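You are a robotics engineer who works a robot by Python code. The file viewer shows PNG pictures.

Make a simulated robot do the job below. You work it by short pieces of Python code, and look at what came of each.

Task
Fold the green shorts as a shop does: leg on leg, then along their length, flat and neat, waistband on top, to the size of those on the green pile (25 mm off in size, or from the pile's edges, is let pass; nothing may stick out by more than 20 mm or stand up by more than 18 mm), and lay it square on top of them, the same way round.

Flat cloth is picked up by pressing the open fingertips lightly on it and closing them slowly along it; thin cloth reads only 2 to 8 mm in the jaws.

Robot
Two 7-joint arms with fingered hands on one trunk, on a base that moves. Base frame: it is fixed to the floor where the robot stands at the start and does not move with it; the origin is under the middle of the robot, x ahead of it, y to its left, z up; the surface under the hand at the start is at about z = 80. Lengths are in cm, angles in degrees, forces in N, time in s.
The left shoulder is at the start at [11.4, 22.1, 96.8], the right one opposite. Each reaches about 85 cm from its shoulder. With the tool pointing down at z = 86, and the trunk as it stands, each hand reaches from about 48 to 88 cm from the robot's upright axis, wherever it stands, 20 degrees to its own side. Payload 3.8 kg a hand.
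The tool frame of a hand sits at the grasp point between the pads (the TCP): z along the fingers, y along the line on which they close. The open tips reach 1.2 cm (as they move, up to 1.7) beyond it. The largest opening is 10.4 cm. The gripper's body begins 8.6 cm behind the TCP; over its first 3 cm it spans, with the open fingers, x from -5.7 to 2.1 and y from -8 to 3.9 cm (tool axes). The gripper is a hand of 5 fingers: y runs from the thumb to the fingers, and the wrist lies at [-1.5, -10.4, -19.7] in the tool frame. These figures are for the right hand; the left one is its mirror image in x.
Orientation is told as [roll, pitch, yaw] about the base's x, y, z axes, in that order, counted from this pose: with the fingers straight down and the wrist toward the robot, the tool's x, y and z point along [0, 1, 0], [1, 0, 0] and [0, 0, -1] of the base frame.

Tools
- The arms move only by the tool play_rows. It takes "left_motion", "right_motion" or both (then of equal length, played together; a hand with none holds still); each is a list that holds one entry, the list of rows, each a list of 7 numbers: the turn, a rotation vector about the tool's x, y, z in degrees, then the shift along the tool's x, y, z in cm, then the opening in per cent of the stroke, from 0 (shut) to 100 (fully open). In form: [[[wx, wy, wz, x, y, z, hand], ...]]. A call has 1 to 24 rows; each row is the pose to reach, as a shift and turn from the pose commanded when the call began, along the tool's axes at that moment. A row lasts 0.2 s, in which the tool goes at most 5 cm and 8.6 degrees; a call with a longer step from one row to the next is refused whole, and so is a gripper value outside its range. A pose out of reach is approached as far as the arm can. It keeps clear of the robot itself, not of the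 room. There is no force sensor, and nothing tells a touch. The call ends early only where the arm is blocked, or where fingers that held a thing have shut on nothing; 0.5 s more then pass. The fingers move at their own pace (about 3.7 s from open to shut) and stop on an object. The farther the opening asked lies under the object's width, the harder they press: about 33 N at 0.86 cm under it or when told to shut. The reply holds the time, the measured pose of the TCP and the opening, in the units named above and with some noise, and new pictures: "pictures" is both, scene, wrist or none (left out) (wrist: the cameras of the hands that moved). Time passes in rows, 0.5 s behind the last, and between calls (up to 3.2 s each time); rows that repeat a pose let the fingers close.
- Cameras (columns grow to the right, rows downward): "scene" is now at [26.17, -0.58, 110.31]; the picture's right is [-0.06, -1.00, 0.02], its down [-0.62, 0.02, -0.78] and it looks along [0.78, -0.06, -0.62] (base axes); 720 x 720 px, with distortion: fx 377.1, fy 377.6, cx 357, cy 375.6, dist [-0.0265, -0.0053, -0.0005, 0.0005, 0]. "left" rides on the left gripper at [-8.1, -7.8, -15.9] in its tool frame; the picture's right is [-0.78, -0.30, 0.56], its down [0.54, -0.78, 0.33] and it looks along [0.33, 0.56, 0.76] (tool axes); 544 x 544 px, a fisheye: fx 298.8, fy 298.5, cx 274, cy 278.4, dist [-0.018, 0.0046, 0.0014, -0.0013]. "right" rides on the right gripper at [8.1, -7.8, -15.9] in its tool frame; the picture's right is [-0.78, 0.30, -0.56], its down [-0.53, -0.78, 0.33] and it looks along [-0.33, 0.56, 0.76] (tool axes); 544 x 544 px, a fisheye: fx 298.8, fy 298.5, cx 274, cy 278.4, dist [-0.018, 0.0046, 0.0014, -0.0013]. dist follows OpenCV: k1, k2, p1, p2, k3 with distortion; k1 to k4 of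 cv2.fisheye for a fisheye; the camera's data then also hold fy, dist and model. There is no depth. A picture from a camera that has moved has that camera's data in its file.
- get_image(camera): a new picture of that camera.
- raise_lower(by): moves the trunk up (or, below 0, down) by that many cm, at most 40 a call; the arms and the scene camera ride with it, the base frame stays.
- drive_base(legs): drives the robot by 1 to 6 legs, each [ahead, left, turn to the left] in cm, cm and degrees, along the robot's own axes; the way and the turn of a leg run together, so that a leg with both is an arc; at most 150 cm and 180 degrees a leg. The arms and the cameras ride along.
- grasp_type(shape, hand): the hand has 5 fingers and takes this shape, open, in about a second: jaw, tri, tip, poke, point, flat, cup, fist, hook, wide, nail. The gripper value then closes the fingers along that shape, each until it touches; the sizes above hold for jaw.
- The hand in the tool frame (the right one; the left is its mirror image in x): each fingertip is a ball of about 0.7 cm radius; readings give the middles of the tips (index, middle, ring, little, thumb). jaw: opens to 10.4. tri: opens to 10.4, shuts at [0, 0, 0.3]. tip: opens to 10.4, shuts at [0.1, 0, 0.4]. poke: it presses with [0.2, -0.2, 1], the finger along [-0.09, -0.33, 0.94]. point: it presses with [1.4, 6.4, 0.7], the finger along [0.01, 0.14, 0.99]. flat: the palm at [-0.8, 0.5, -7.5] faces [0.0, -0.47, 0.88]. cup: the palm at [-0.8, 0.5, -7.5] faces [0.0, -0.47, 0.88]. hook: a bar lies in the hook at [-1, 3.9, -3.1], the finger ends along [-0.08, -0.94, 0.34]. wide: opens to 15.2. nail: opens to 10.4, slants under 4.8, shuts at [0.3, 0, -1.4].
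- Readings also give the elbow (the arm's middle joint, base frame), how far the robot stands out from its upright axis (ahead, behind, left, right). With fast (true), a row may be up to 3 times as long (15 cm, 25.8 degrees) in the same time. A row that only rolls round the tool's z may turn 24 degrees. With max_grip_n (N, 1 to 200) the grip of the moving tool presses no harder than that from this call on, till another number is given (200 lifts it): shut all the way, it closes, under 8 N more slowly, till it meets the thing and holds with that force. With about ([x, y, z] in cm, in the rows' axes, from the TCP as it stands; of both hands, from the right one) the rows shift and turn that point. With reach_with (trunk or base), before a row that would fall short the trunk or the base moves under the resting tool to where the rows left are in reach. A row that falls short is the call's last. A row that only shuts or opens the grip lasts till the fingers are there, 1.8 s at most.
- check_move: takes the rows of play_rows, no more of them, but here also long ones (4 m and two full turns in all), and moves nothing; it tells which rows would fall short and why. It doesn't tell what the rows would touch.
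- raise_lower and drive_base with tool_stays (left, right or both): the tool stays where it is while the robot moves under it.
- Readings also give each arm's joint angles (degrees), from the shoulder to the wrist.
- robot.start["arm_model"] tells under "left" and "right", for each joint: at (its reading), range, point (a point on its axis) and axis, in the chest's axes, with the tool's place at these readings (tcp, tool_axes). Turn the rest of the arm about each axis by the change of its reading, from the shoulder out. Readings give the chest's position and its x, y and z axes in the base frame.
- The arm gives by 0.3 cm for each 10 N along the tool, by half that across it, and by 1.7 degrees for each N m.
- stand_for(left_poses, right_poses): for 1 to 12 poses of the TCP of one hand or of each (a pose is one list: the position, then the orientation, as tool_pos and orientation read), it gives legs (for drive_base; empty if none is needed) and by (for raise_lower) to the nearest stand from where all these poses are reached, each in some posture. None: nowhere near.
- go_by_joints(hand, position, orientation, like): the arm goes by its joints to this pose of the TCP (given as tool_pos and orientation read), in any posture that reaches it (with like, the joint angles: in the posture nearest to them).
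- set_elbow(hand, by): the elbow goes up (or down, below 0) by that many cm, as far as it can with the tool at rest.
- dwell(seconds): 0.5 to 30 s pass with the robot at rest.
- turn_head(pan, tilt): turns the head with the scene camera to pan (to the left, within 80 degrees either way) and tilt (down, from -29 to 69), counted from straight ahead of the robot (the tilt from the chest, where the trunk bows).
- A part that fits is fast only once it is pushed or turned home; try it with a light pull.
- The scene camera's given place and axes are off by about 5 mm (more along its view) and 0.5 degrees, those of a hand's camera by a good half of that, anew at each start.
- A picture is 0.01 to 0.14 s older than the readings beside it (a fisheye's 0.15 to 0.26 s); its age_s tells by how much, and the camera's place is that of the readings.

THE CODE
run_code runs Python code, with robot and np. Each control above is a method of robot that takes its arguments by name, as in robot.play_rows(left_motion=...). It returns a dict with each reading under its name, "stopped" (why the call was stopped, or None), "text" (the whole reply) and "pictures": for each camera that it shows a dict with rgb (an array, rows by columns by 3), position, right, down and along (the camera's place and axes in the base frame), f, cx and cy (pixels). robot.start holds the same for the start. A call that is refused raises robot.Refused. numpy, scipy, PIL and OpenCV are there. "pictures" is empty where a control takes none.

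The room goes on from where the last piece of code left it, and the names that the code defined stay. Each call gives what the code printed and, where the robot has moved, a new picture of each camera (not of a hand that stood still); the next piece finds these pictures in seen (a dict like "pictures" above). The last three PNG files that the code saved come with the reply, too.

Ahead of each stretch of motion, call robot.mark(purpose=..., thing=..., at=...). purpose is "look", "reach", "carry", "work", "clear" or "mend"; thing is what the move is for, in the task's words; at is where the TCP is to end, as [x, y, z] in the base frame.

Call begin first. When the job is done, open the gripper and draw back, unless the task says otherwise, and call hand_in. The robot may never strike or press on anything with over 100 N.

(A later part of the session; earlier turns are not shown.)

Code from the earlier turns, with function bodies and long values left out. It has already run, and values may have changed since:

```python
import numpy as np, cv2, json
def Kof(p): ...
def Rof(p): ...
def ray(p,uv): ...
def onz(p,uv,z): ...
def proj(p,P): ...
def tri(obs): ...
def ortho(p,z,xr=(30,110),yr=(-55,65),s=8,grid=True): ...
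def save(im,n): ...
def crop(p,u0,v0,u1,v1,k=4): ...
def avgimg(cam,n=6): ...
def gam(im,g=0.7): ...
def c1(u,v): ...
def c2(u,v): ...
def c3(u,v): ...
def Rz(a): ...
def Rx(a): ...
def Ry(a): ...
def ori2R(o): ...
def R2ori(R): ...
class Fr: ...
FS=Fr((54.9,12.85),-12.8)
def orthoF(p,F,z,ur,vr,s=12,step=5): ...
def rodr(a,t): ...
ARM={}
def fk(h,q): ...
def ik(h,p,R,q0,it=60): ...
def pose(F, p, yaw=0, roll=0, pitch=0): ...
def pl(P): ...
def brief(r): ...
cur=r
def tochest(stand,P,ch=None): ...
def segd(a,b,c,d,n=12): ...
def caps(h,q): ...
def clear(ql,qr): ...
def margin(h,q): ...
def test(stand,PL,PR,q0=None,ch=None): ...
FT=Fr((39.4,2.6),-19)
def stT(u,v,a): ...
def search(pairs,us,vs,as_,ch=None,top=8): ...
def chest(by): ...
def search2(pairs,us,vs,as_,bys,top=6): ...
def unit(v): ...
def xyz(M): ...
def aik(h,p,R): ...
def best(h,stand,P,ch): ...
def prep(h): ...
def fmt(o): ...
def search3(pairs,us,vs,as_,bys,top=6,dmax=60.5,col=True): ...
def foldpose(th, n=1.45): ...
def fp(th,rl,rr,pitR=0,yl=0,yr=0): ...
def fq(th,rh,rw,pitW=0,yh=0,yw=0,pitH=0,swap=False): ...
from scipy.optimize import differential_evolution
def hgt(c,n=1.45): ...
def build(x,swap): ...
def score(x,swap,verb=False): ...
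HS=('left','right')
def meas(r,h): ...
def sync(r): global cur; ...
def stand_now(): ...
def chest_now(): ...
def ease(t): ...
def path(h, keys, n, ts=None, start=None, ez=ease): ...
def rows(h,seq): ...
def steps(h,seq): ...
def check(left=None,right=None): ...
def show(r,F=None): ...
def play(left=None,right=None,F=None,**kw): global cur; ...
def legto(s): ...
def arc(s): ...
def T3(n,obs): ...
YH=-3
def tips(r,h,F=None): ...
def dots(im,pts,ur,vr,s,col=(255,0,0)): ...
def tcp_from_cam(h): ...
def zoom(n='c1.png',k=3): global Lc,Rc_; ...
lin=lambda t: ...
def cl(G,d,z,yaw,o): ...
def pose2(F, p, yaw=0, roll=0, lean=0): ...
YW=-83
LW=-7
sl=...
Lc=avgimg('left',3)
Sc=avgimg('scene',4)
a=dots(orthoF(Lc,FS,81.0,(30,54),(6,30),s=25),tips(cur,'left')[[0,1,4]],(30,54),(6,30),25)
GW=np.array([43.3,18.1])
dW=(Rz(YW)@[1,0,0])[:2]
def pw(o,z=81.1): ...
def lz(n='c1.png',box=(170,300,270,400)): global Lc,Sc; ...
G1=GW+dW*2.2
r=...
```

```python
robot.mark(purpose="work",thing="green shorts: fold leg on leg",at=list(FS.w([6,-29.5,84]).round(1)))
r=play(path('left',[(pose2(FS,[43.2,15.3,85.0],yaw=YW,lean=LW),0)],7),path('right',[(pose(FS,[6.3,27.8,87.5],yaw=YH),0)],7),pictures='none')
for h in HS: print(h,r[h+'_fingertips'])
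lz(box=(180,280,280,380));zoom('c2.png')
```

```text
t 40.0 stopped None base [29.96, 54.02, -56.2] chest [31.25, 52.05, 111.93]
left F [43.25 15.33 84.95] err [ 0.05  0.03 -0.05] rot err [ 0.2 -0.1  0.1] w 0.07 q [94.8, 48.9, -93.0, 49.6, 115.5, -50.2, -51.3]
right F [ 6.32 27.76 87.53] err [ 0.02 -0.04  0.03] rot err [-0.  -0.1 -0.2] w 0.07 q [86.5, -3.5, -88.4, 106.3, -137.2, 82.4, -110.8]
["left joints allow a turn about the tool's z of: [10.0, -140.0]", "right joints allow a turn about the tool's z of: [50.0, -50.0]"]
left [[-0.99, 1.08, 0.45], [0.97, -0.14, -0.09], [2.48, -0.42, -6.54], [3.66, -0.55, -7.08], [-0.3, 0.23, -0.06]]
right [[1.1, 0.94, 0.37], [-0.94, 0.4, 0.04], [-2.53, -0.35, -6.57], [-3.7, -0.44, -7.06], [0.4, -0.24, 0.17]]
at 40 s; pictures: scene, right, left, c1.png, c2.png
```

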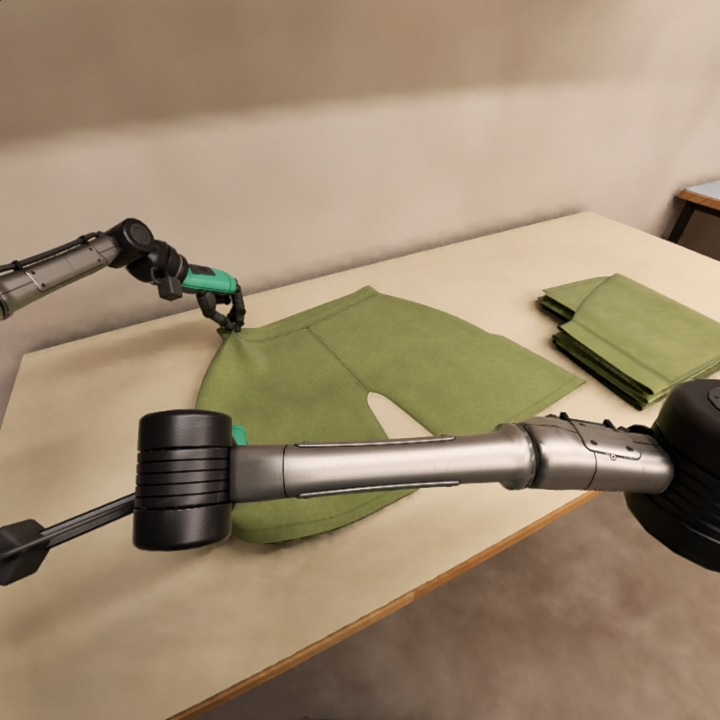

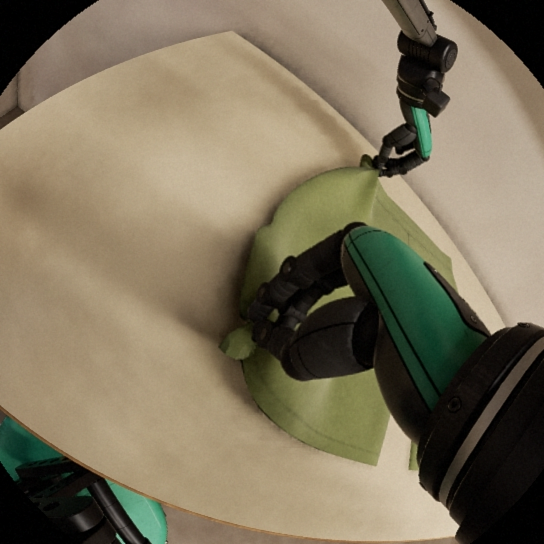

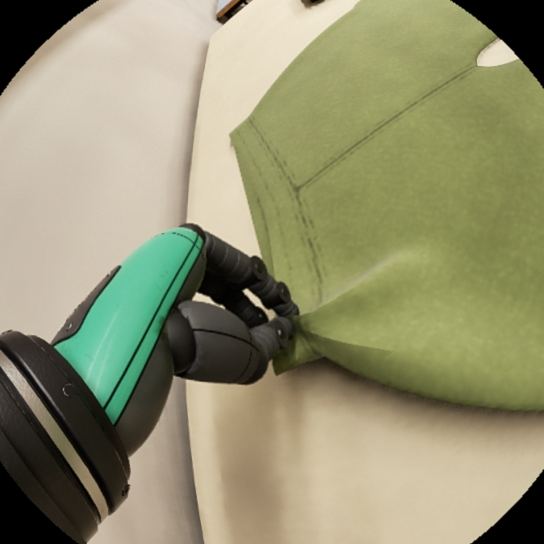

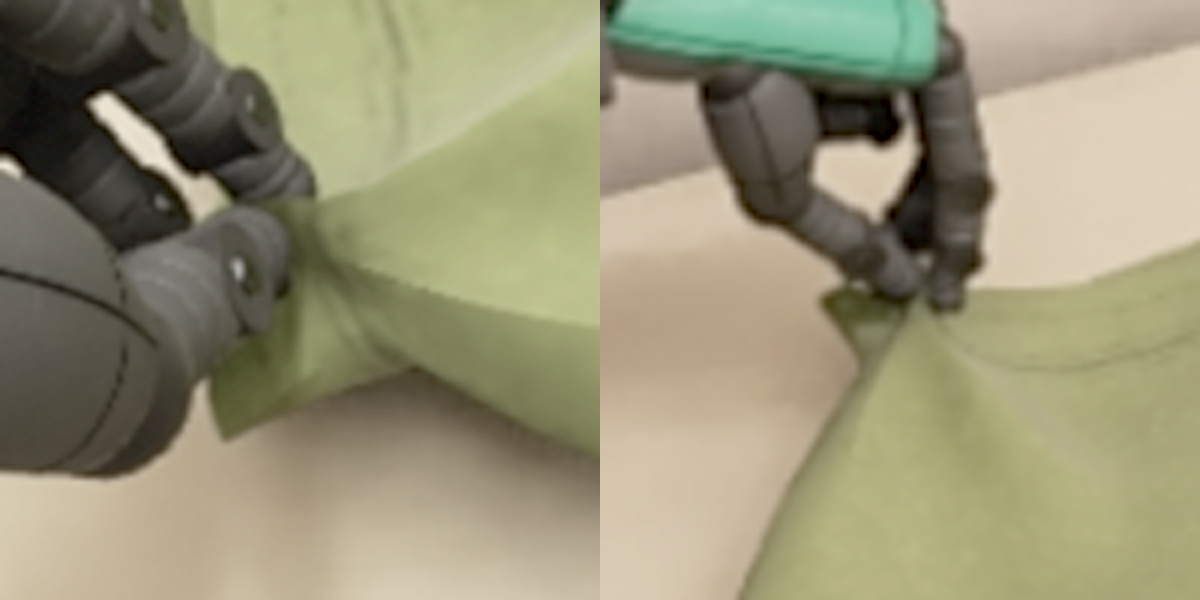

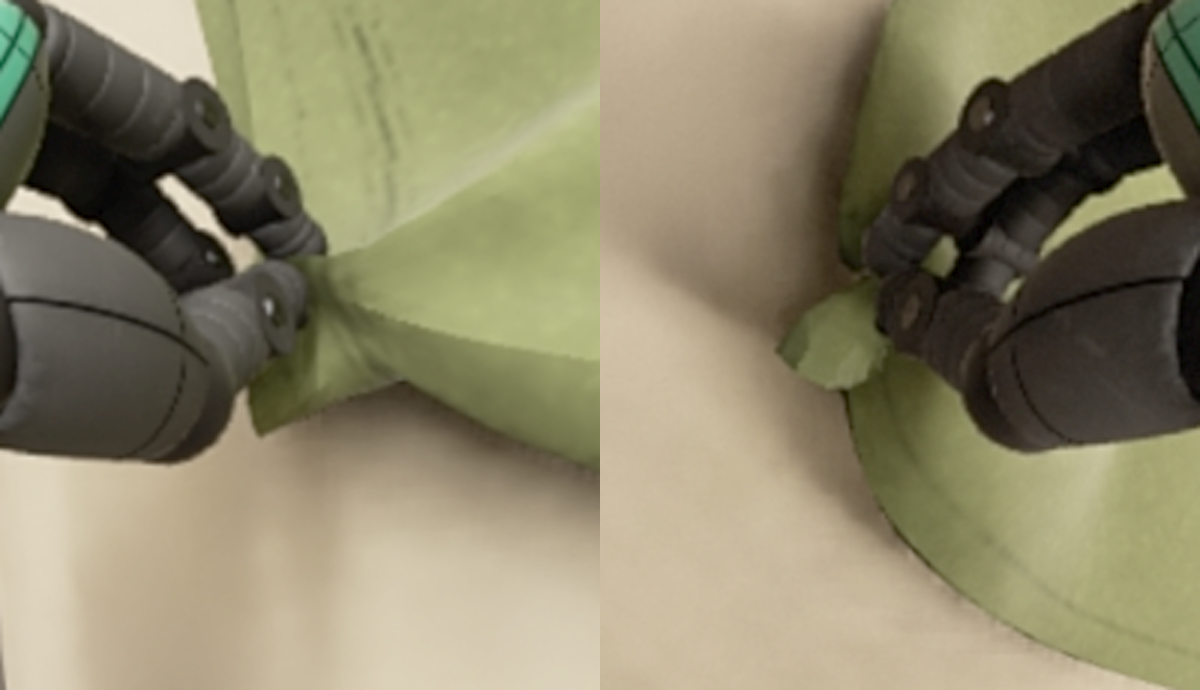

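```python
save(orthoF(Sc,FS,80.6,(-5,55),(-40,40)),'c1.png')
UH,UW,VH,VW=6.,42.8,29.6,15.8
sA=stand_now();chN=chest_now()
def build2(x):
    v1,w1,dth,dv,du,rh,rw,ln,yw,uo=x
    c=FS.w([(UH+UW)/2+uo,(v1+w1)/2,0]);Q=Rz(dth);t=FS.R@[du,-dv,0]
    mv=lambda p:Q@(np.array(p)-c)+c+t
    b=mv([sA[0],sA[1],0]);sB=(b[0],b[1],sA[2]+dth)
    v2=FS.l(mv(FS.w([UH,v1,0])))[1];w2=FS.l(mv(FS.w([UW,w1,0])))[1]
    hh=28*hgt(max(abs(v1),abs(v2))/VH,1.55);hw=15*hgt(max(abs(w1),abs(w2))/VW,1.6)
    K=[(pose2(FS,[UW+uo,w1,81.5+hw],roll=rw/3,yaw=-85-dth/2,lean=-9),pose(FS,[UH+uo,v1,81.5+hh],roll=rh/2,yaw=-dth/2))]
    E=[(pose2(FS,[UW,-12,88],roll=rw*.7,yaw=yw,lean=ln),pose(FS,[UH,-23,95],roll=rh)),(pose2(FS,[UW,-16,83],roll=rw,yaw=yw,lean=ln),pose(FS,[UH,-VH,83],roll=rh))]
    return sB,K,E,(v2,w2,hh,hw)
def score2(x,verb=False):
    sB,K,E,(v2,w2,hh,hw)=build2(x);sc=[]
    for s,PP in ((sA,K),(sB,E)):
        for PL,PR in PP:
            o=[]
            for h,P in(('left',PL),('right',PR)):
                p,R=tochest(s,P,chN);dd=np.linalg.norm(p+R@ARM[h]['ref']['wt']-ARM[h]['pt'][1]);sc+=[5*(62.3-dd),4*(dd-25)]
                b=best(h,s,P,chN);o.append(b)
                if b[1] is not None: sc.append(b[0])
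                if verb: print(h,round(dd,1),end=' ')
            if o[0][1] is not None and o[1][1] is not None:
                d,e=clear(o[0][1],o[1][1]);sc+=[3*(d+1),3*e]
                if verb: print(fmt(o[0]),fmt(o[1]),round(d),round(e),o[0][1].round(),o[1][1].round())
    uu=FT.l([sB[0],sB[1],0]);sc+=[10*(-uu[0]-20.5),5*(hh-15),8*(hw-6)]
    if verb: print('stand',uu.round(1),sB[2]+19,'ride',np.round([v2,w2,hh,hw],1))
    sc=np.array(sc);return 2*np.log(np.sum(np.exp(-(sc-sc.min())/2)))-sc.min()
o=differential_evolution(score2,[(5,20),(2,12),(0,20),(10,34),(-1.5,1.5),(22,30),(20,30),(-15,-7),(-90,-78),(-1.5,1)],maxiter=35,popsize=8,seed=1,polish=False)
X2=o.x;print(-o.fun,X2.round(1));score2(X2,True)
```

```text
11.272951194675736 [ 18.5  11.8   8.3  26.7   1.4  26.   20.2 -14.8 -78.3  -1.5]
left 59.3 right 38.8  44/4  30/4 13 7 [ 98.  41. -87.  46. 103. -62. -47.] [ 117.   20.  -92.  114.  -99.   58. -114.]
left 57.0 right 39.0  56/4  30/4 22 16 [ 98.  45. -89.  59.  88. -57. -33.] [ 110.   42.  -99.  114.  -91.   41. -132.]
left 59.8 right 42.8  41/4  21/7 24 23 [ 95.  31. -93.  43.  86. -56. -32.] [  96.   45. -103.  104.  -90.   31. -151.]
stand [-22.7  10.7   0. ] -28.902918383830865 ride [-10.6 -12.   18.3   7.9]
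at 40 s; pictures: c1.png
```

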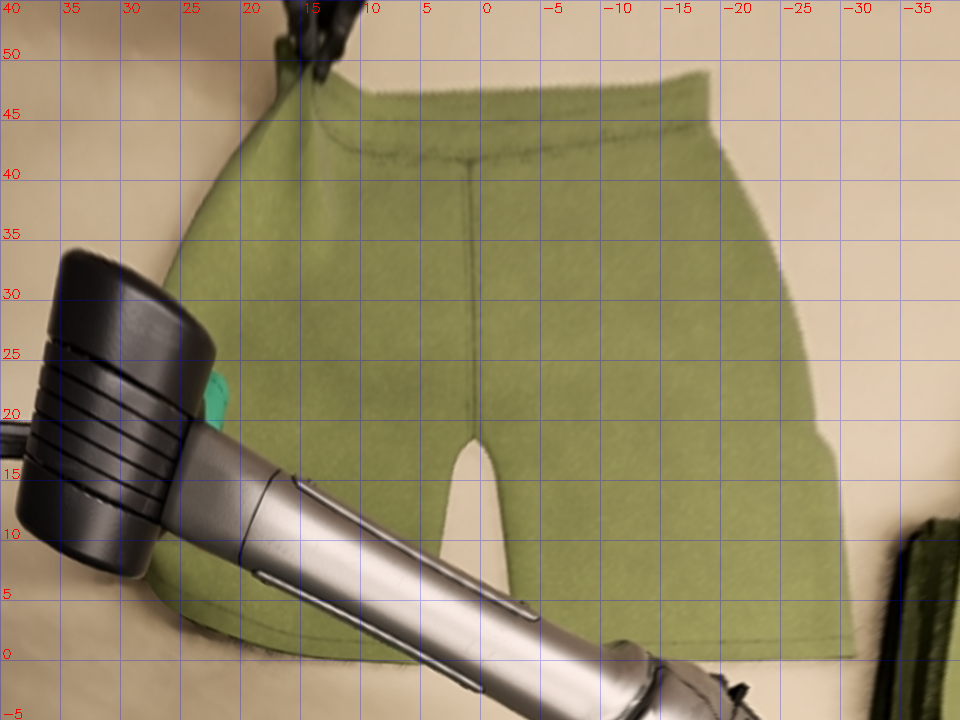

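```python
V0=0.7;VW=15.3;VH=29.2
def build2(x):
    v1,w1,dth,dv,du,rh,rw,ln,yw,uo=x
    c=FS.w([(UH+UW)/2+uo,(v1+w1)/2,0]);Q=Rz(dth);t=FS.R@[du,-dv,0]
    mv=lambda p:Q@(np.array(p)-c)+c+t
    b=mv([sA[0],sA[1],0]);sB=(b[0],b[1],sA[2]+dth)
    v2=FS.l(mv(FS.w([UH,v1,0])))[1];w2=FS.l(mv(FS.w([UW,w1,0])))[1]
    hh=28*hgt(max(abs(v1-V0),abs(v2-V0))/VH,1.6);hw=15*hgt(max(abs(w1-V0),abs(w2-V0))/VW,1.7)
    K=[(pose2(FS,[UW+uo,w1,81.3+hw],roll=rw/3,yaw=-83-dth/2,lean=ln),pose(FS,[UH+uo,v1,81.3+hh],roll=rh/2,yaw=-dth/2))]
    E=[(pose2(FS,[UW,-11,88],roll=rw*.7,yaw=yw,lean=ln),pose(FS,[UH,-23,95],roll=rh)),(pose2(FS,[UW,-15,83],roll=rw,yaw=yw,lean=ln),pose(FS,[UH,-29,83],roll=rh))]
    return sB,K,E,(v2,w2,hh,hw)
_s2=score2
def score3(x):
    hh,hw=build2(x)[3][2:];return _s2(x)+3*max(0,10-hw)+max(0,20-hh)
o=differential_evolution(score3,[(5,20),(2,12),(0,22),(10,34),(-1.5,1.5),(22,30),(20,30),(-18,-7),(-90,-75),(-1.0,1)],maxiter=40,popsize=8,seed=2,polish=False)
X2=o.x;print(-o.fun,X2.round(1));score2(X2,True)
sB,K,E,info=build2(X2);print(sB,arc(sB))
```

```text
16.045382714450078 [ 17.3  11.1  17.5  26.6   1.5  28.9  20.8 -17.8 -75.   -0.7]
left 58.0 right 40.0  51/4  32/4 15 7 [101.  44. -91.  54.  98. -57. -45.] [ 117.   21.  -89.  111.  -97.   62. -113.]
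left 56.7 right 35.1  57/4  21/4 21 13 [ 92.  44. -80.  60.  82. -56. -38.] [ 114.   41. -103.  123. -107.   40. -104.]
left 58.8 right 37.7  47/4  27/4 23 21 [ 96.  33. -97.  49.  85. -51. -33.] [ 105.   46. -115.  117. -119.   26. -109.]
stand [-22.8   1.    0. ] -19.735316155868105 ride [-14.7  -9.6  20.3   9.8]
(np.float64(18.10494017127878), np.float64(10.937485816049232), np.float64(-38.735316155868105)) [23.83, -38.01, 17.46]
at 40 s; pictures: none, as the robot has not moved
```

```python
sl=path('left',[(pose2(FS,[42.6,13.5,88.3],yaw=-88,lean=-13,roll=3),0),(K[0][0],0)],12,ts=[0.5,1])
sr=path('right',[(pose(FS,[5.8,23.4,95],yaw=-6,roll=7),0),(K[0][1],0)],12,ts=[0.5,1])
check(sl,sr)
r=play(sl,sr)
for h in HS: print(h,r[h+'_fingertips'])
```

```text
steps {'left': (np.float64(0.8), 1.7), 'right': (np.float64(1.9), 1.7)}
every row is in reach
left fingertips at the last pose, as now bent (base frame): [[97.3, 13.4, 90.2], [99.3, 14.3, 91.6], [98.7, 13.8, 98.1], [99.6, 13.7, 99.0], [98.0, 14.2, 91.1]]
right fingertips at the last pose, as now bent (base frame): [[65.1, 29.3, 101.5], [63.9, 27.6, 101.3], [62.2, 24.8, 107.4], [61.6, 23.7, 107.5], [63.8, 29.0, 101.6]]
model m/d/e 18/2/6 20/2/6 22/2/6 24/3/5 27/5/5 30/6/5 32/8/5 32/10/5 32/12/5 32/13/6 32/14/6 32/15/7
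t 43.0 stopped None base [29.96, 54.02, -56.2] chest [31.29, 52.03, 111.9]
left F [42.1  11.04 91.06] err [ 0.04 -0.01 -0.04] rot err [-0.   0.1  0.1] w 0.07 q [105.6, 43.5, -99.9, 53.9, 104.0, -53.9, -45.7]
right F [  5.27  17.25 101.55] err [ 0.01 -0.01 -0.03] rot err [-0.1  0.2  0.1] w 0.04 q [94.2, 16.0, -68.5, 111.2, -111.8, 81.5, -118.2]
["left joints allow a turn about the tool's z of: [20.0, -140.0]", "right joints allow a turn about the tool's z of: [140.0, -40.0]"]
left [[-0.99, 1.08, 0.45], [0.97, -0.14, -0.09], [2.48, -0.42, -6.54], [3.66, -0.55, -7.08], [-0.31, 0.32, -0.07]]
right [[1.1, 0.94, 0.37], [-0.94, 0.4, 0.04], [-2.53, -0.35, -6.57], [-3.7, -0.44, -7.06], [0.4, -0.24, 0.17]]
at 43 s; pictures: scene, right, left
```

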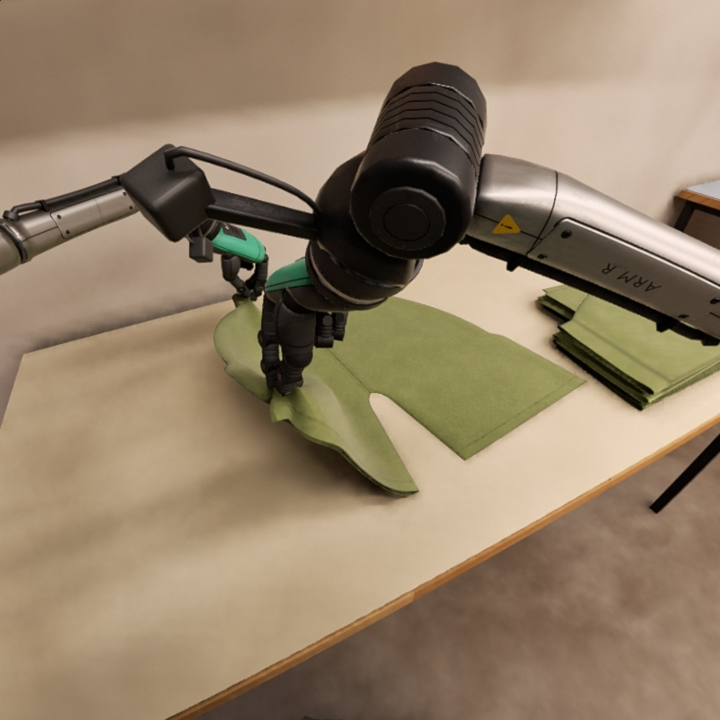

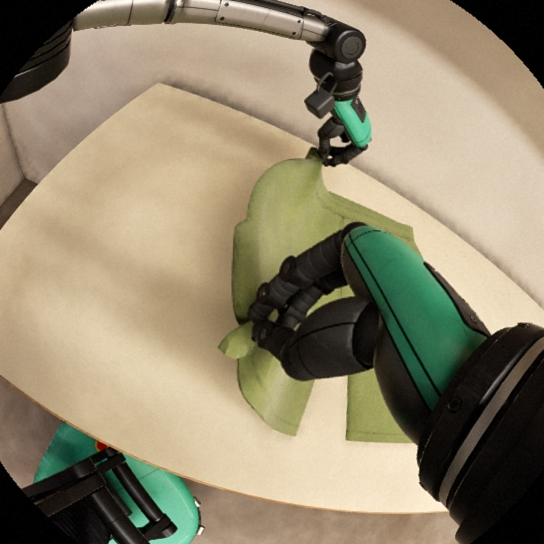

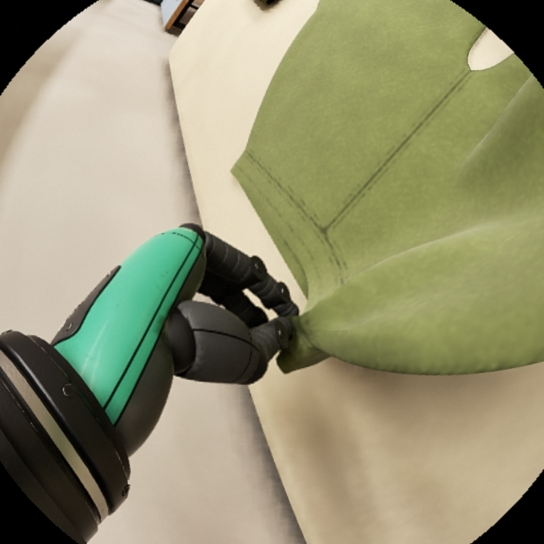

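```python
r=robot.drive_base(legs=[arc(sB)]);sync(r);show(r);print(FT.l([*stand_now()[:2],0]))
for h in HS: print(h,r[h+'_fingertips'])
```

```text
t 46.5 stopped None base [17.97, 10.34, -38.2] chest [19.84, 9.22, 111.9]
left F [43.57 -9.29 91.06] err [0. 0. 0.] rot err [0. 0. 0.] w 0.04 q [105.6, 43.5, -99.8, 53.8, 104.0, -53.9, -45.8]
right F [  6.66 -14.84 101.54] err [0. 0. 0.] rot err [0. 0. 0.] w 0.04 q [94.0, 16.2, -68.4, 111.4, -111.9, 81.3, -118.2]
[-22.78236059   0.34138823   0.        ]
left [[-0.99, 1.08, 0.45], [0.97, -0.14, -0.09], [2.48, -0.42, -6.54], [3.66, -0.55, -7.08], [-0.31, 0.32, -0.07]]
right [[1.1, 0.94, 0.37], [-0.94, 0.4, 0.04], [-2.53, -0.35, -6.57], [-3.7, -0.44, -7.06], [0.4, -0.24, 0.17]]
at 47 s; pictures: scene, right, left
```

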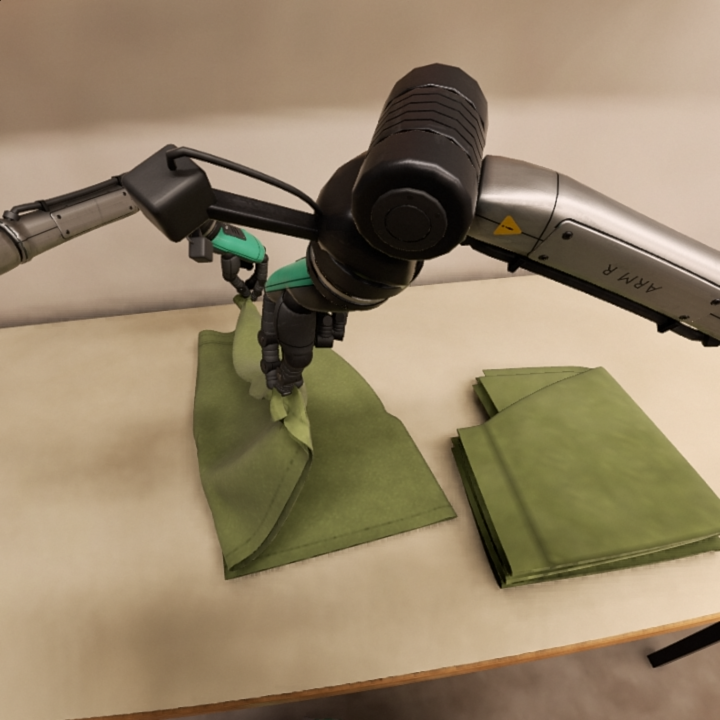

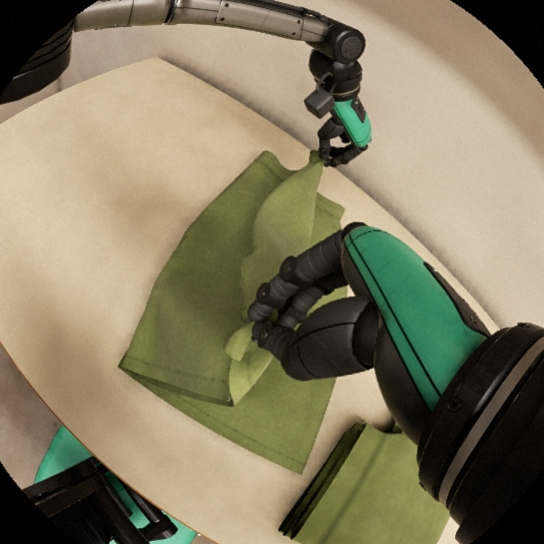

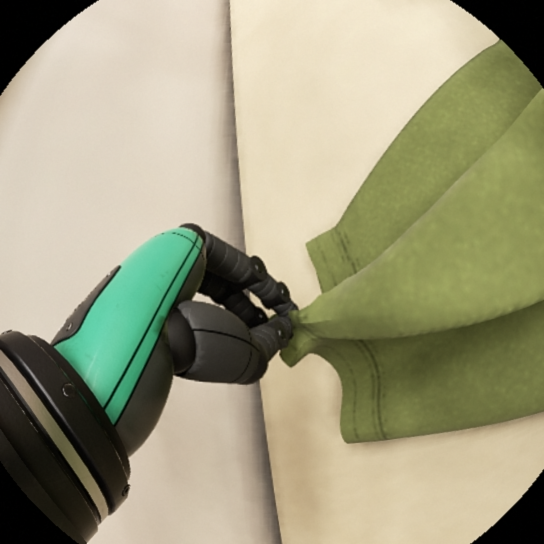

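```python
Sc=avgimg('scene',4);Lc=avgimg('left',3);Rc_=avgimg('right',3)
save(np.hstack([orthoF(Sc,FS,80.7,(-5,55),(-40,10)),orthoF(Lc,FS,81.0,(-5,55),(-40,10))]),'c1.png')
save(gam(crop(Sc,180,270,470,600,3)),'c2.png')
save(gam(crop(Rc_,110,130,370,480,3)),'c3.png')
```

```text
at 47 s; pictures: c1.png, c2.png, c3.png
```

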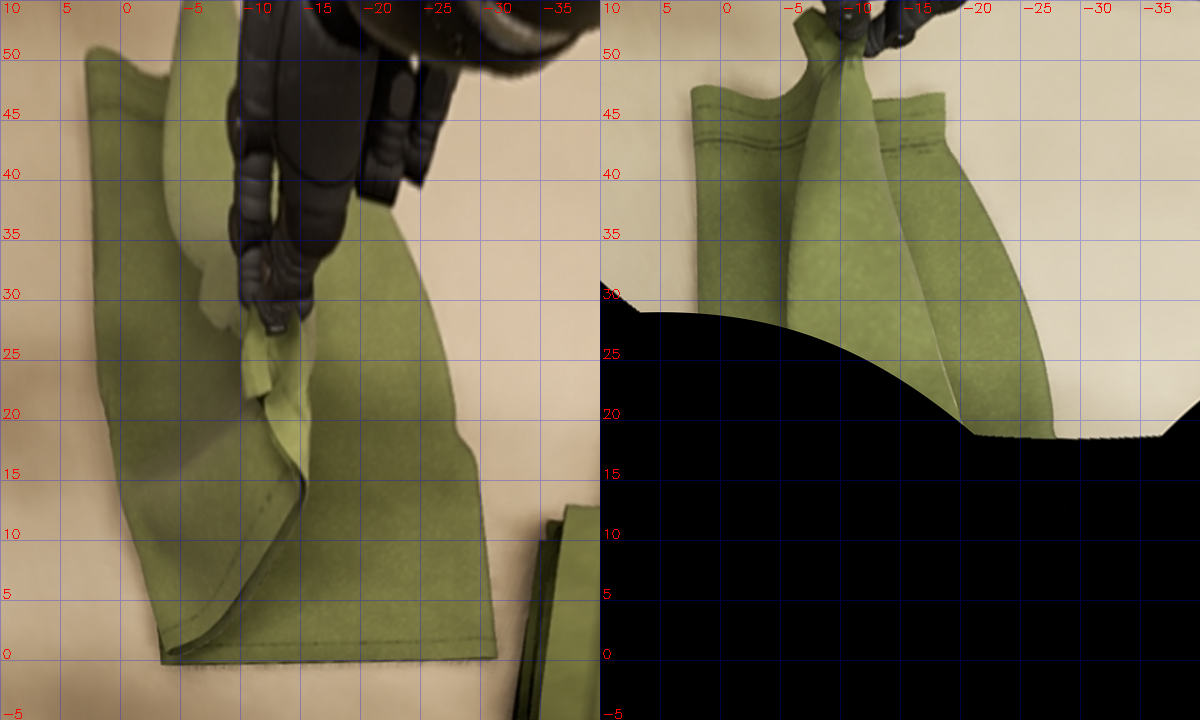

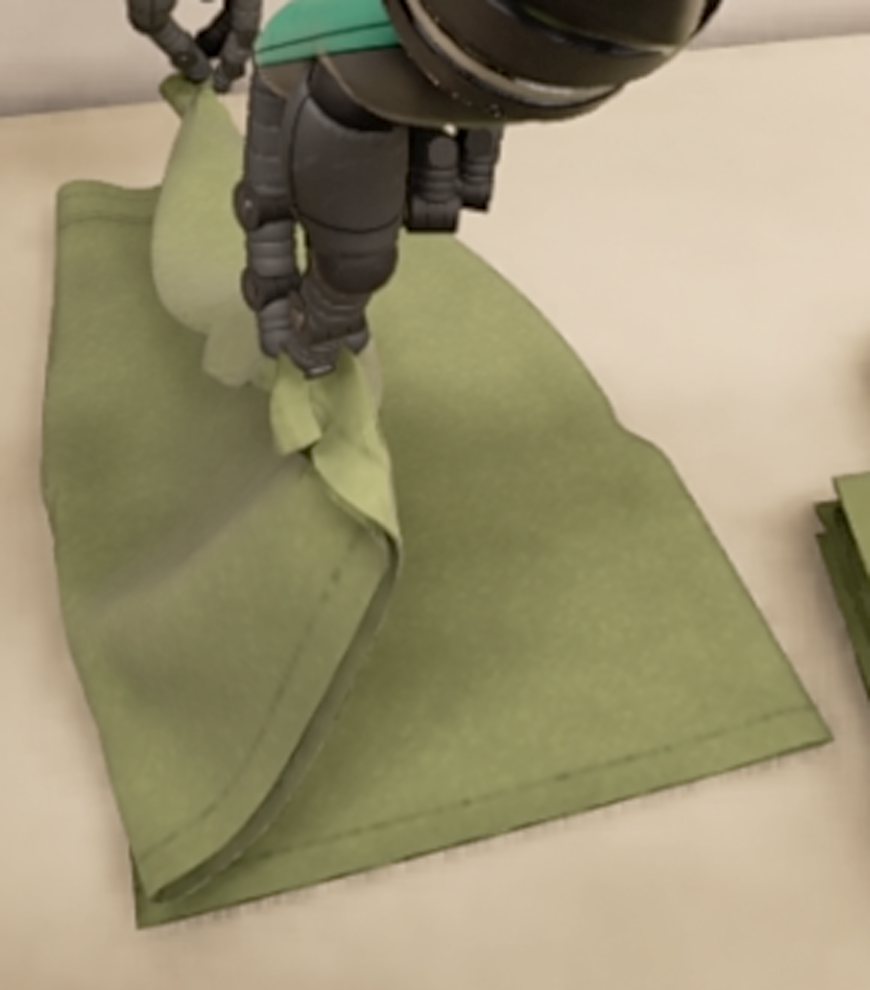

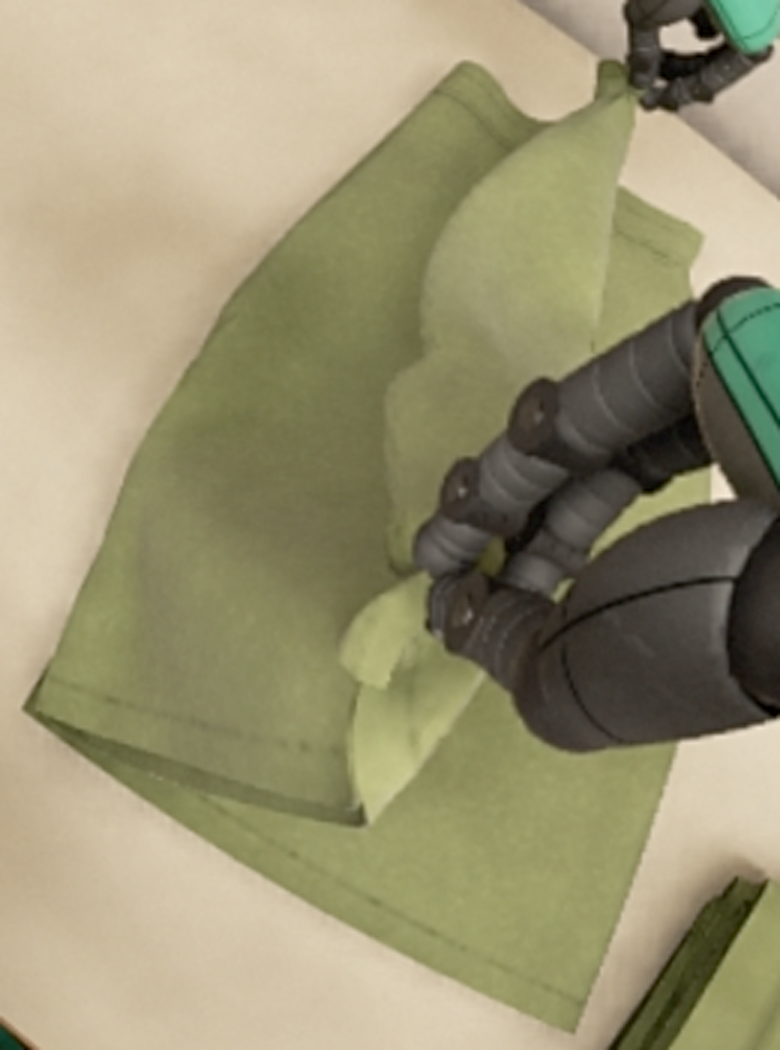

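```python
EL=pose2(FS,[44,-12.5,85],roll=33,yaw=-78,lean=-20);ER=pose(FS,[7,-26.5,86.5],roll=45,yaw=8)
sl=path('left',[(pose2(FS,[43.8,-11.2,88.2],roll=22,yaw=-76,lean=-19),0),(EL,0)],14,ts=[0.5,1])
sr=path('right',[(pose(FS,[6.8,-22,94.5],roll=32,yaw=8),0),(ER,0)],14,ts=[0.5,1])
check(sl,sr)
p,R=tochest(stand_now(),EL,chest_now());print(np.linalg.norm(p+R@ARM['left']['ref']['wt']-ARM['left']['pt'][1]))
def hull(h,P):
    sx=-1 if h=='left' else 1
    pts=np.array([[-4.5,-0.5,-6.5],[-5.8,3.9,-8.6],[-5.8,-3,-8.6],[-5.8,-6,-11.6],[2.1,-8,-9],[8.1,-7.8,-15.9],[-1.5,-10.4,-19.7]])*[sx,1,1]
    return FS.l(P[0]+pts@P[1].T).round(1).tolist()
print(hull('right',ER));print(hull('left',EL))
```

```text
steps {'left': (np.float64(0.6), 2.0), 'right': (np.float64(1.8), 3.1)}
every row is in reach
left fingertips at the last pose, as now bent (base frame): [[94.5, -9.8, 83.7], [95.8, -8.9, 85.7], [94.6, -11.8, 91.5], [95.4, -11.9, 92.6], [94.8, -9.3, 84.9]]
right fingertips at the last pose, as now bent (base frame): [[56.8, -13.5, 87.1], [56.2, -15.1, 85.9], [54.4, -20.7, 89.5], [54.2, -21.9, 88.9], [55.7, -14.1, 86.8]]
model m/d/e 31/16/7 29/17/8 27/18/9 25/18/10 24/18/11 23/19/12 23/19/13 24/19/14 25/19/16 26/20/18 27/20/19 29/20/20 27/20/21 24/20/22
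60.31074254869283
[[7.1, -34.3, 87.9], [11.7, -36.3, 88.9], [4.8, -36.9, 88.2], [1.9, -39.4, 90.1], [-1.2, -32.2, 93.5], [-1.9, -32.8, 102.6], [-3.1, -42.5, 98.4]]
[[45.9, -14.8, 92.3], [48.1, -19.4, 92.7], [45.5, -13.7, 95.6], [43.5, -12.9, 99.3], [36.5, -11.2, 94.6], [29.4, -16.2, 97.3], [35.7, -14.4, 105.7]]
at 47 s; pictures: scene
```

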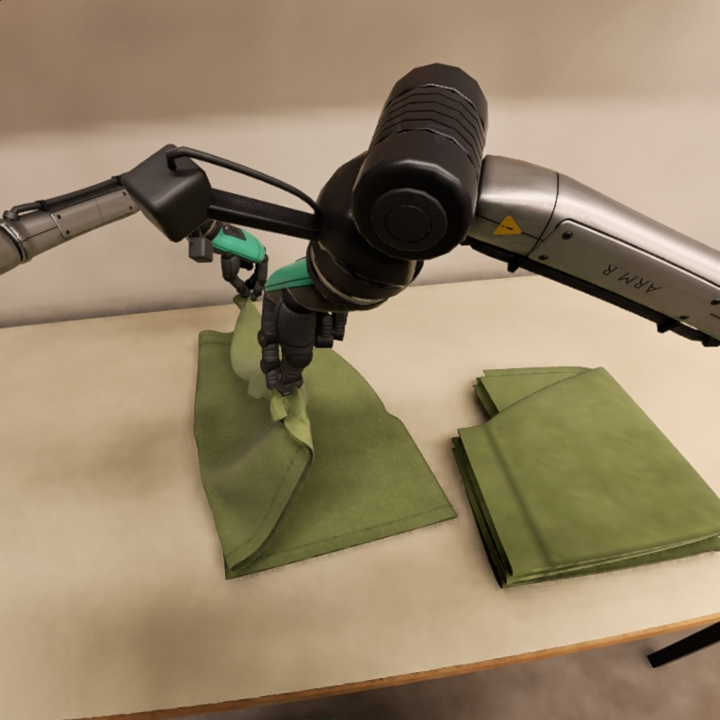

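```python
r=play(sl,sr)
Sc=avgimg('scene',4);Lc=avgimg('left',3);Rc_=avgimg('right',3)
save(np.hstack([orthoF(Sc,FS,81.2,(-5,55),(-40,10)),orthoF(Lc,FS,81.2,(-5,55),(-40,10))]),'c1.png')
save(gam(crop(Sc,180,270,500,600,3)),'c2.png')
```

```text
t 50.1 stopped None base [17.97, 10.34, -38.2] chest [19.83, 9.29, 111.91]
left F [ 43.97 -12.38  85.03] err [-0.03  0.12  0.03] rot err [-0.2  0.  -0.1] w 0.04 q [102.1, 24.9, -109.1, 40.5, 88.4, -56.7, -35.1]
right F [  6.98 -26.39  86.48] err [-0.02  0.11 -0.02] rot err [ 0.  -0.4  0. ] w 0.04 q [58.8, 47.2, -64.6, 112.4, -97.5, 36.0, -149.3]
["left joints allow a turn about the tool's z of: [10.0, -100.0]", "right joints allow a turn about the tool's z of: [360.0, -10.0]"]
at 50 s; pictures: scene, right, left, c1.png, c2.png
```

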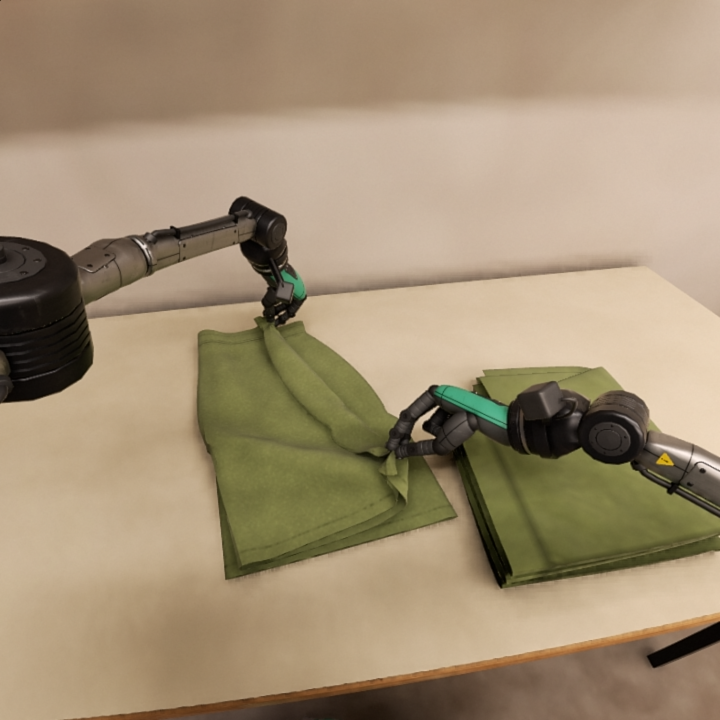

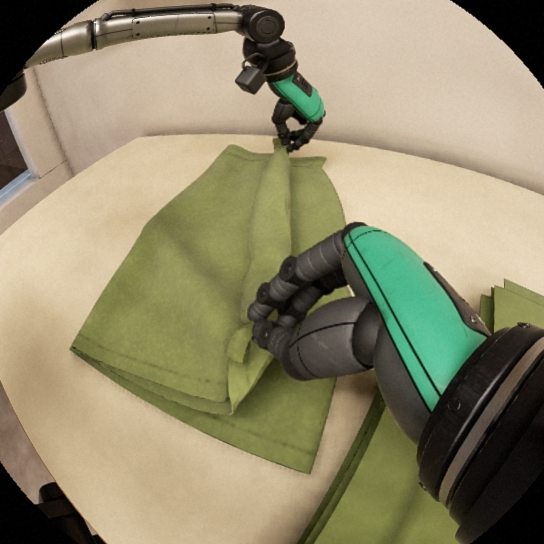

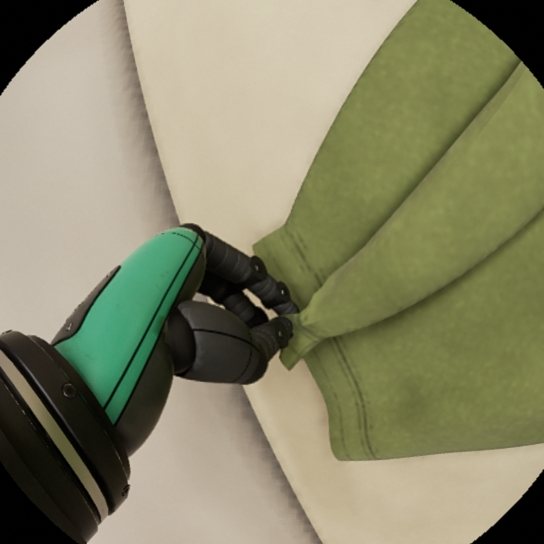

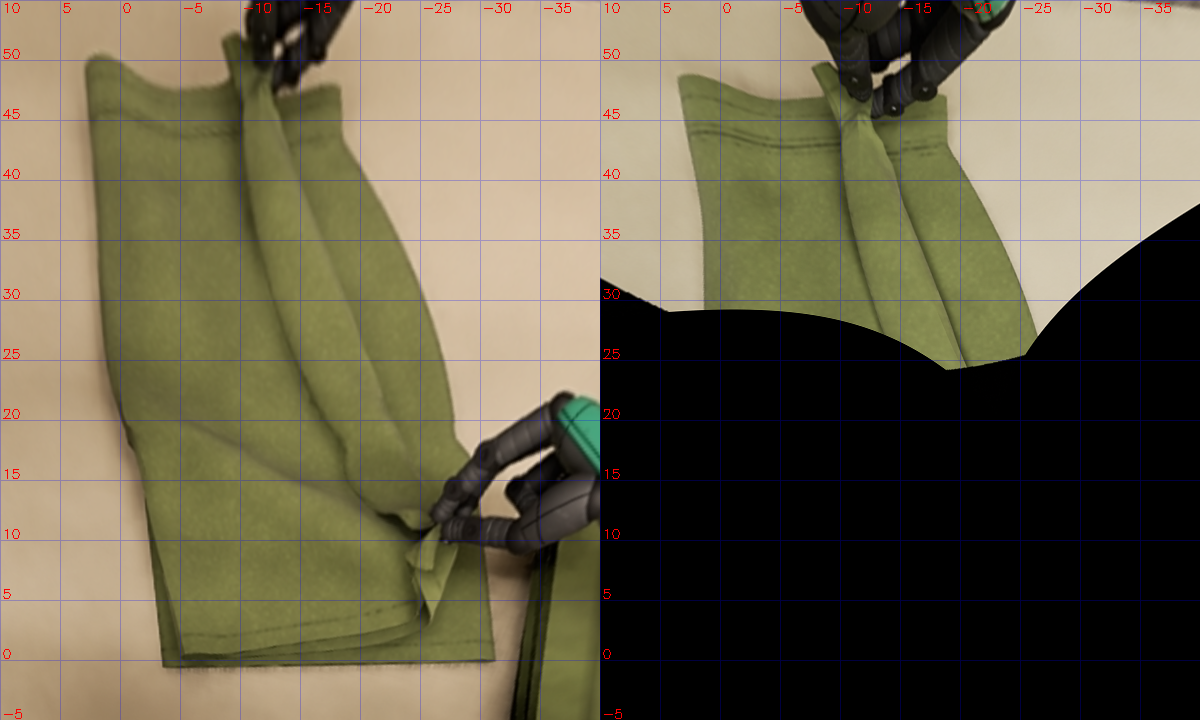

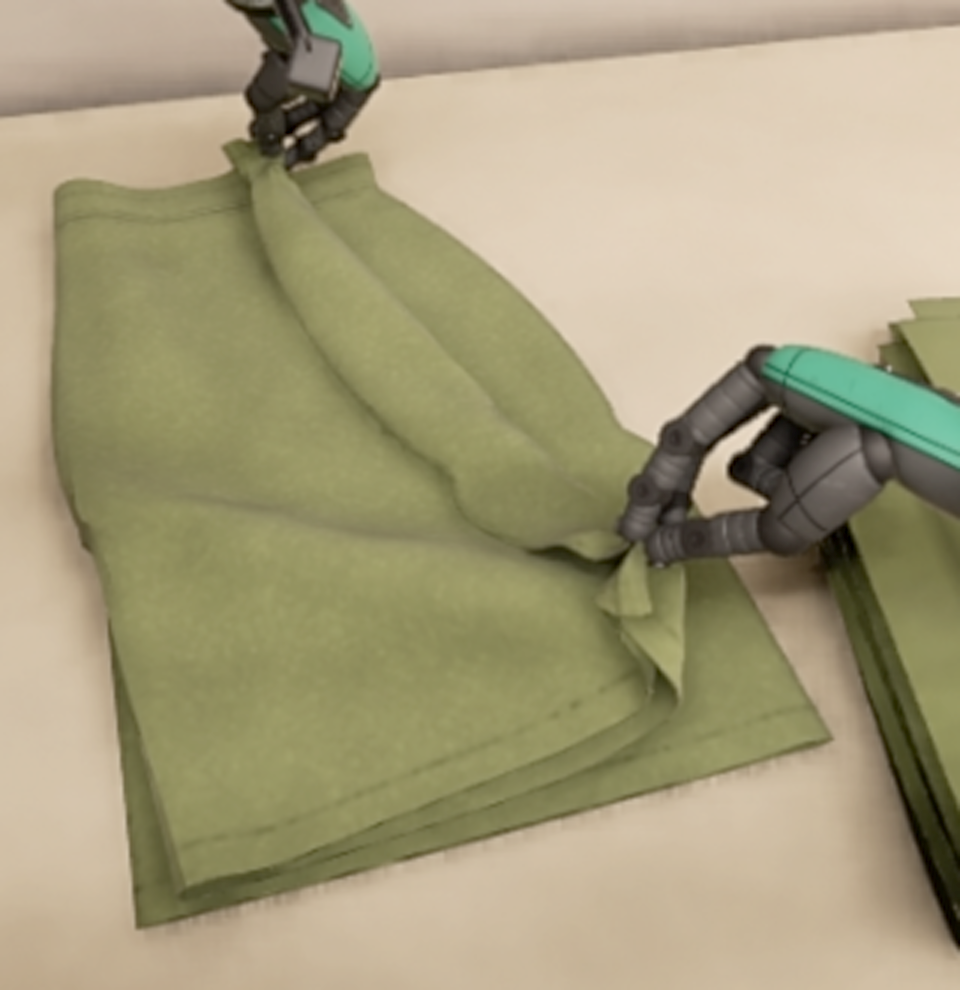

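```python
robot.mark(purpose="clear",thing="green shorts",at=list(FS.w([6,-27,86]).round(1)))
sl=path('left',[(pose2(FS,[44.2,-13.5,84.6],roll=28,yaw=-80,lean=-20),40)],9,ez=lin)
sr=path('right',[(pose(FS,[6.0,-26.5,85.8],roll=42,yaw=8),40)],9,ez=lin)
r=play(sl,sr)
def look(z=81.2,box=(180,270,500,600),k=3,ur=(-5,55),vr=(-40,10)):
    global Sc,Lc,Rc_
    Sc=avgimg('scene',4);Lc=avgimg('left',3);Rc_=avgimg('right',3)
    save(np.hstack([orthoF(q,FS,z,ur,vr,s=10) for q in (Sc,Lc,Rc_)]),'c1.png')
    save(gam(crop(Sc,*box,k)),'c2.png')
look()
```

```text
t 52.5 stopped None base [17.97, 10.34, -38.2] chest [19.85, 9.31, 111.91]
left F [ 44.2  -13.43  84.63] err [0.   0.07 0.03] rot err [0.1 0.1 0.2] w 3.92 q [100.4, 25.0, -105.4, 38.3, 91.7, -55.0, -41.2]
right F [  5.98 -26.42  85.82] err [-0.02  0.08  0.02] rot err [-0.2  0.   0. ] w 3.85 q [59.2, 48.4, -65.6, 115.1, -102.9, 37.4, -145.4]
["left joints allow a turn about the tool's z of: [10.0, -110.0]", "right joints allow a turn about the tool's z of: [340.0, -10.0]"]
at 52 s; pictures: scene, right, left, c1.png, c2.png
```

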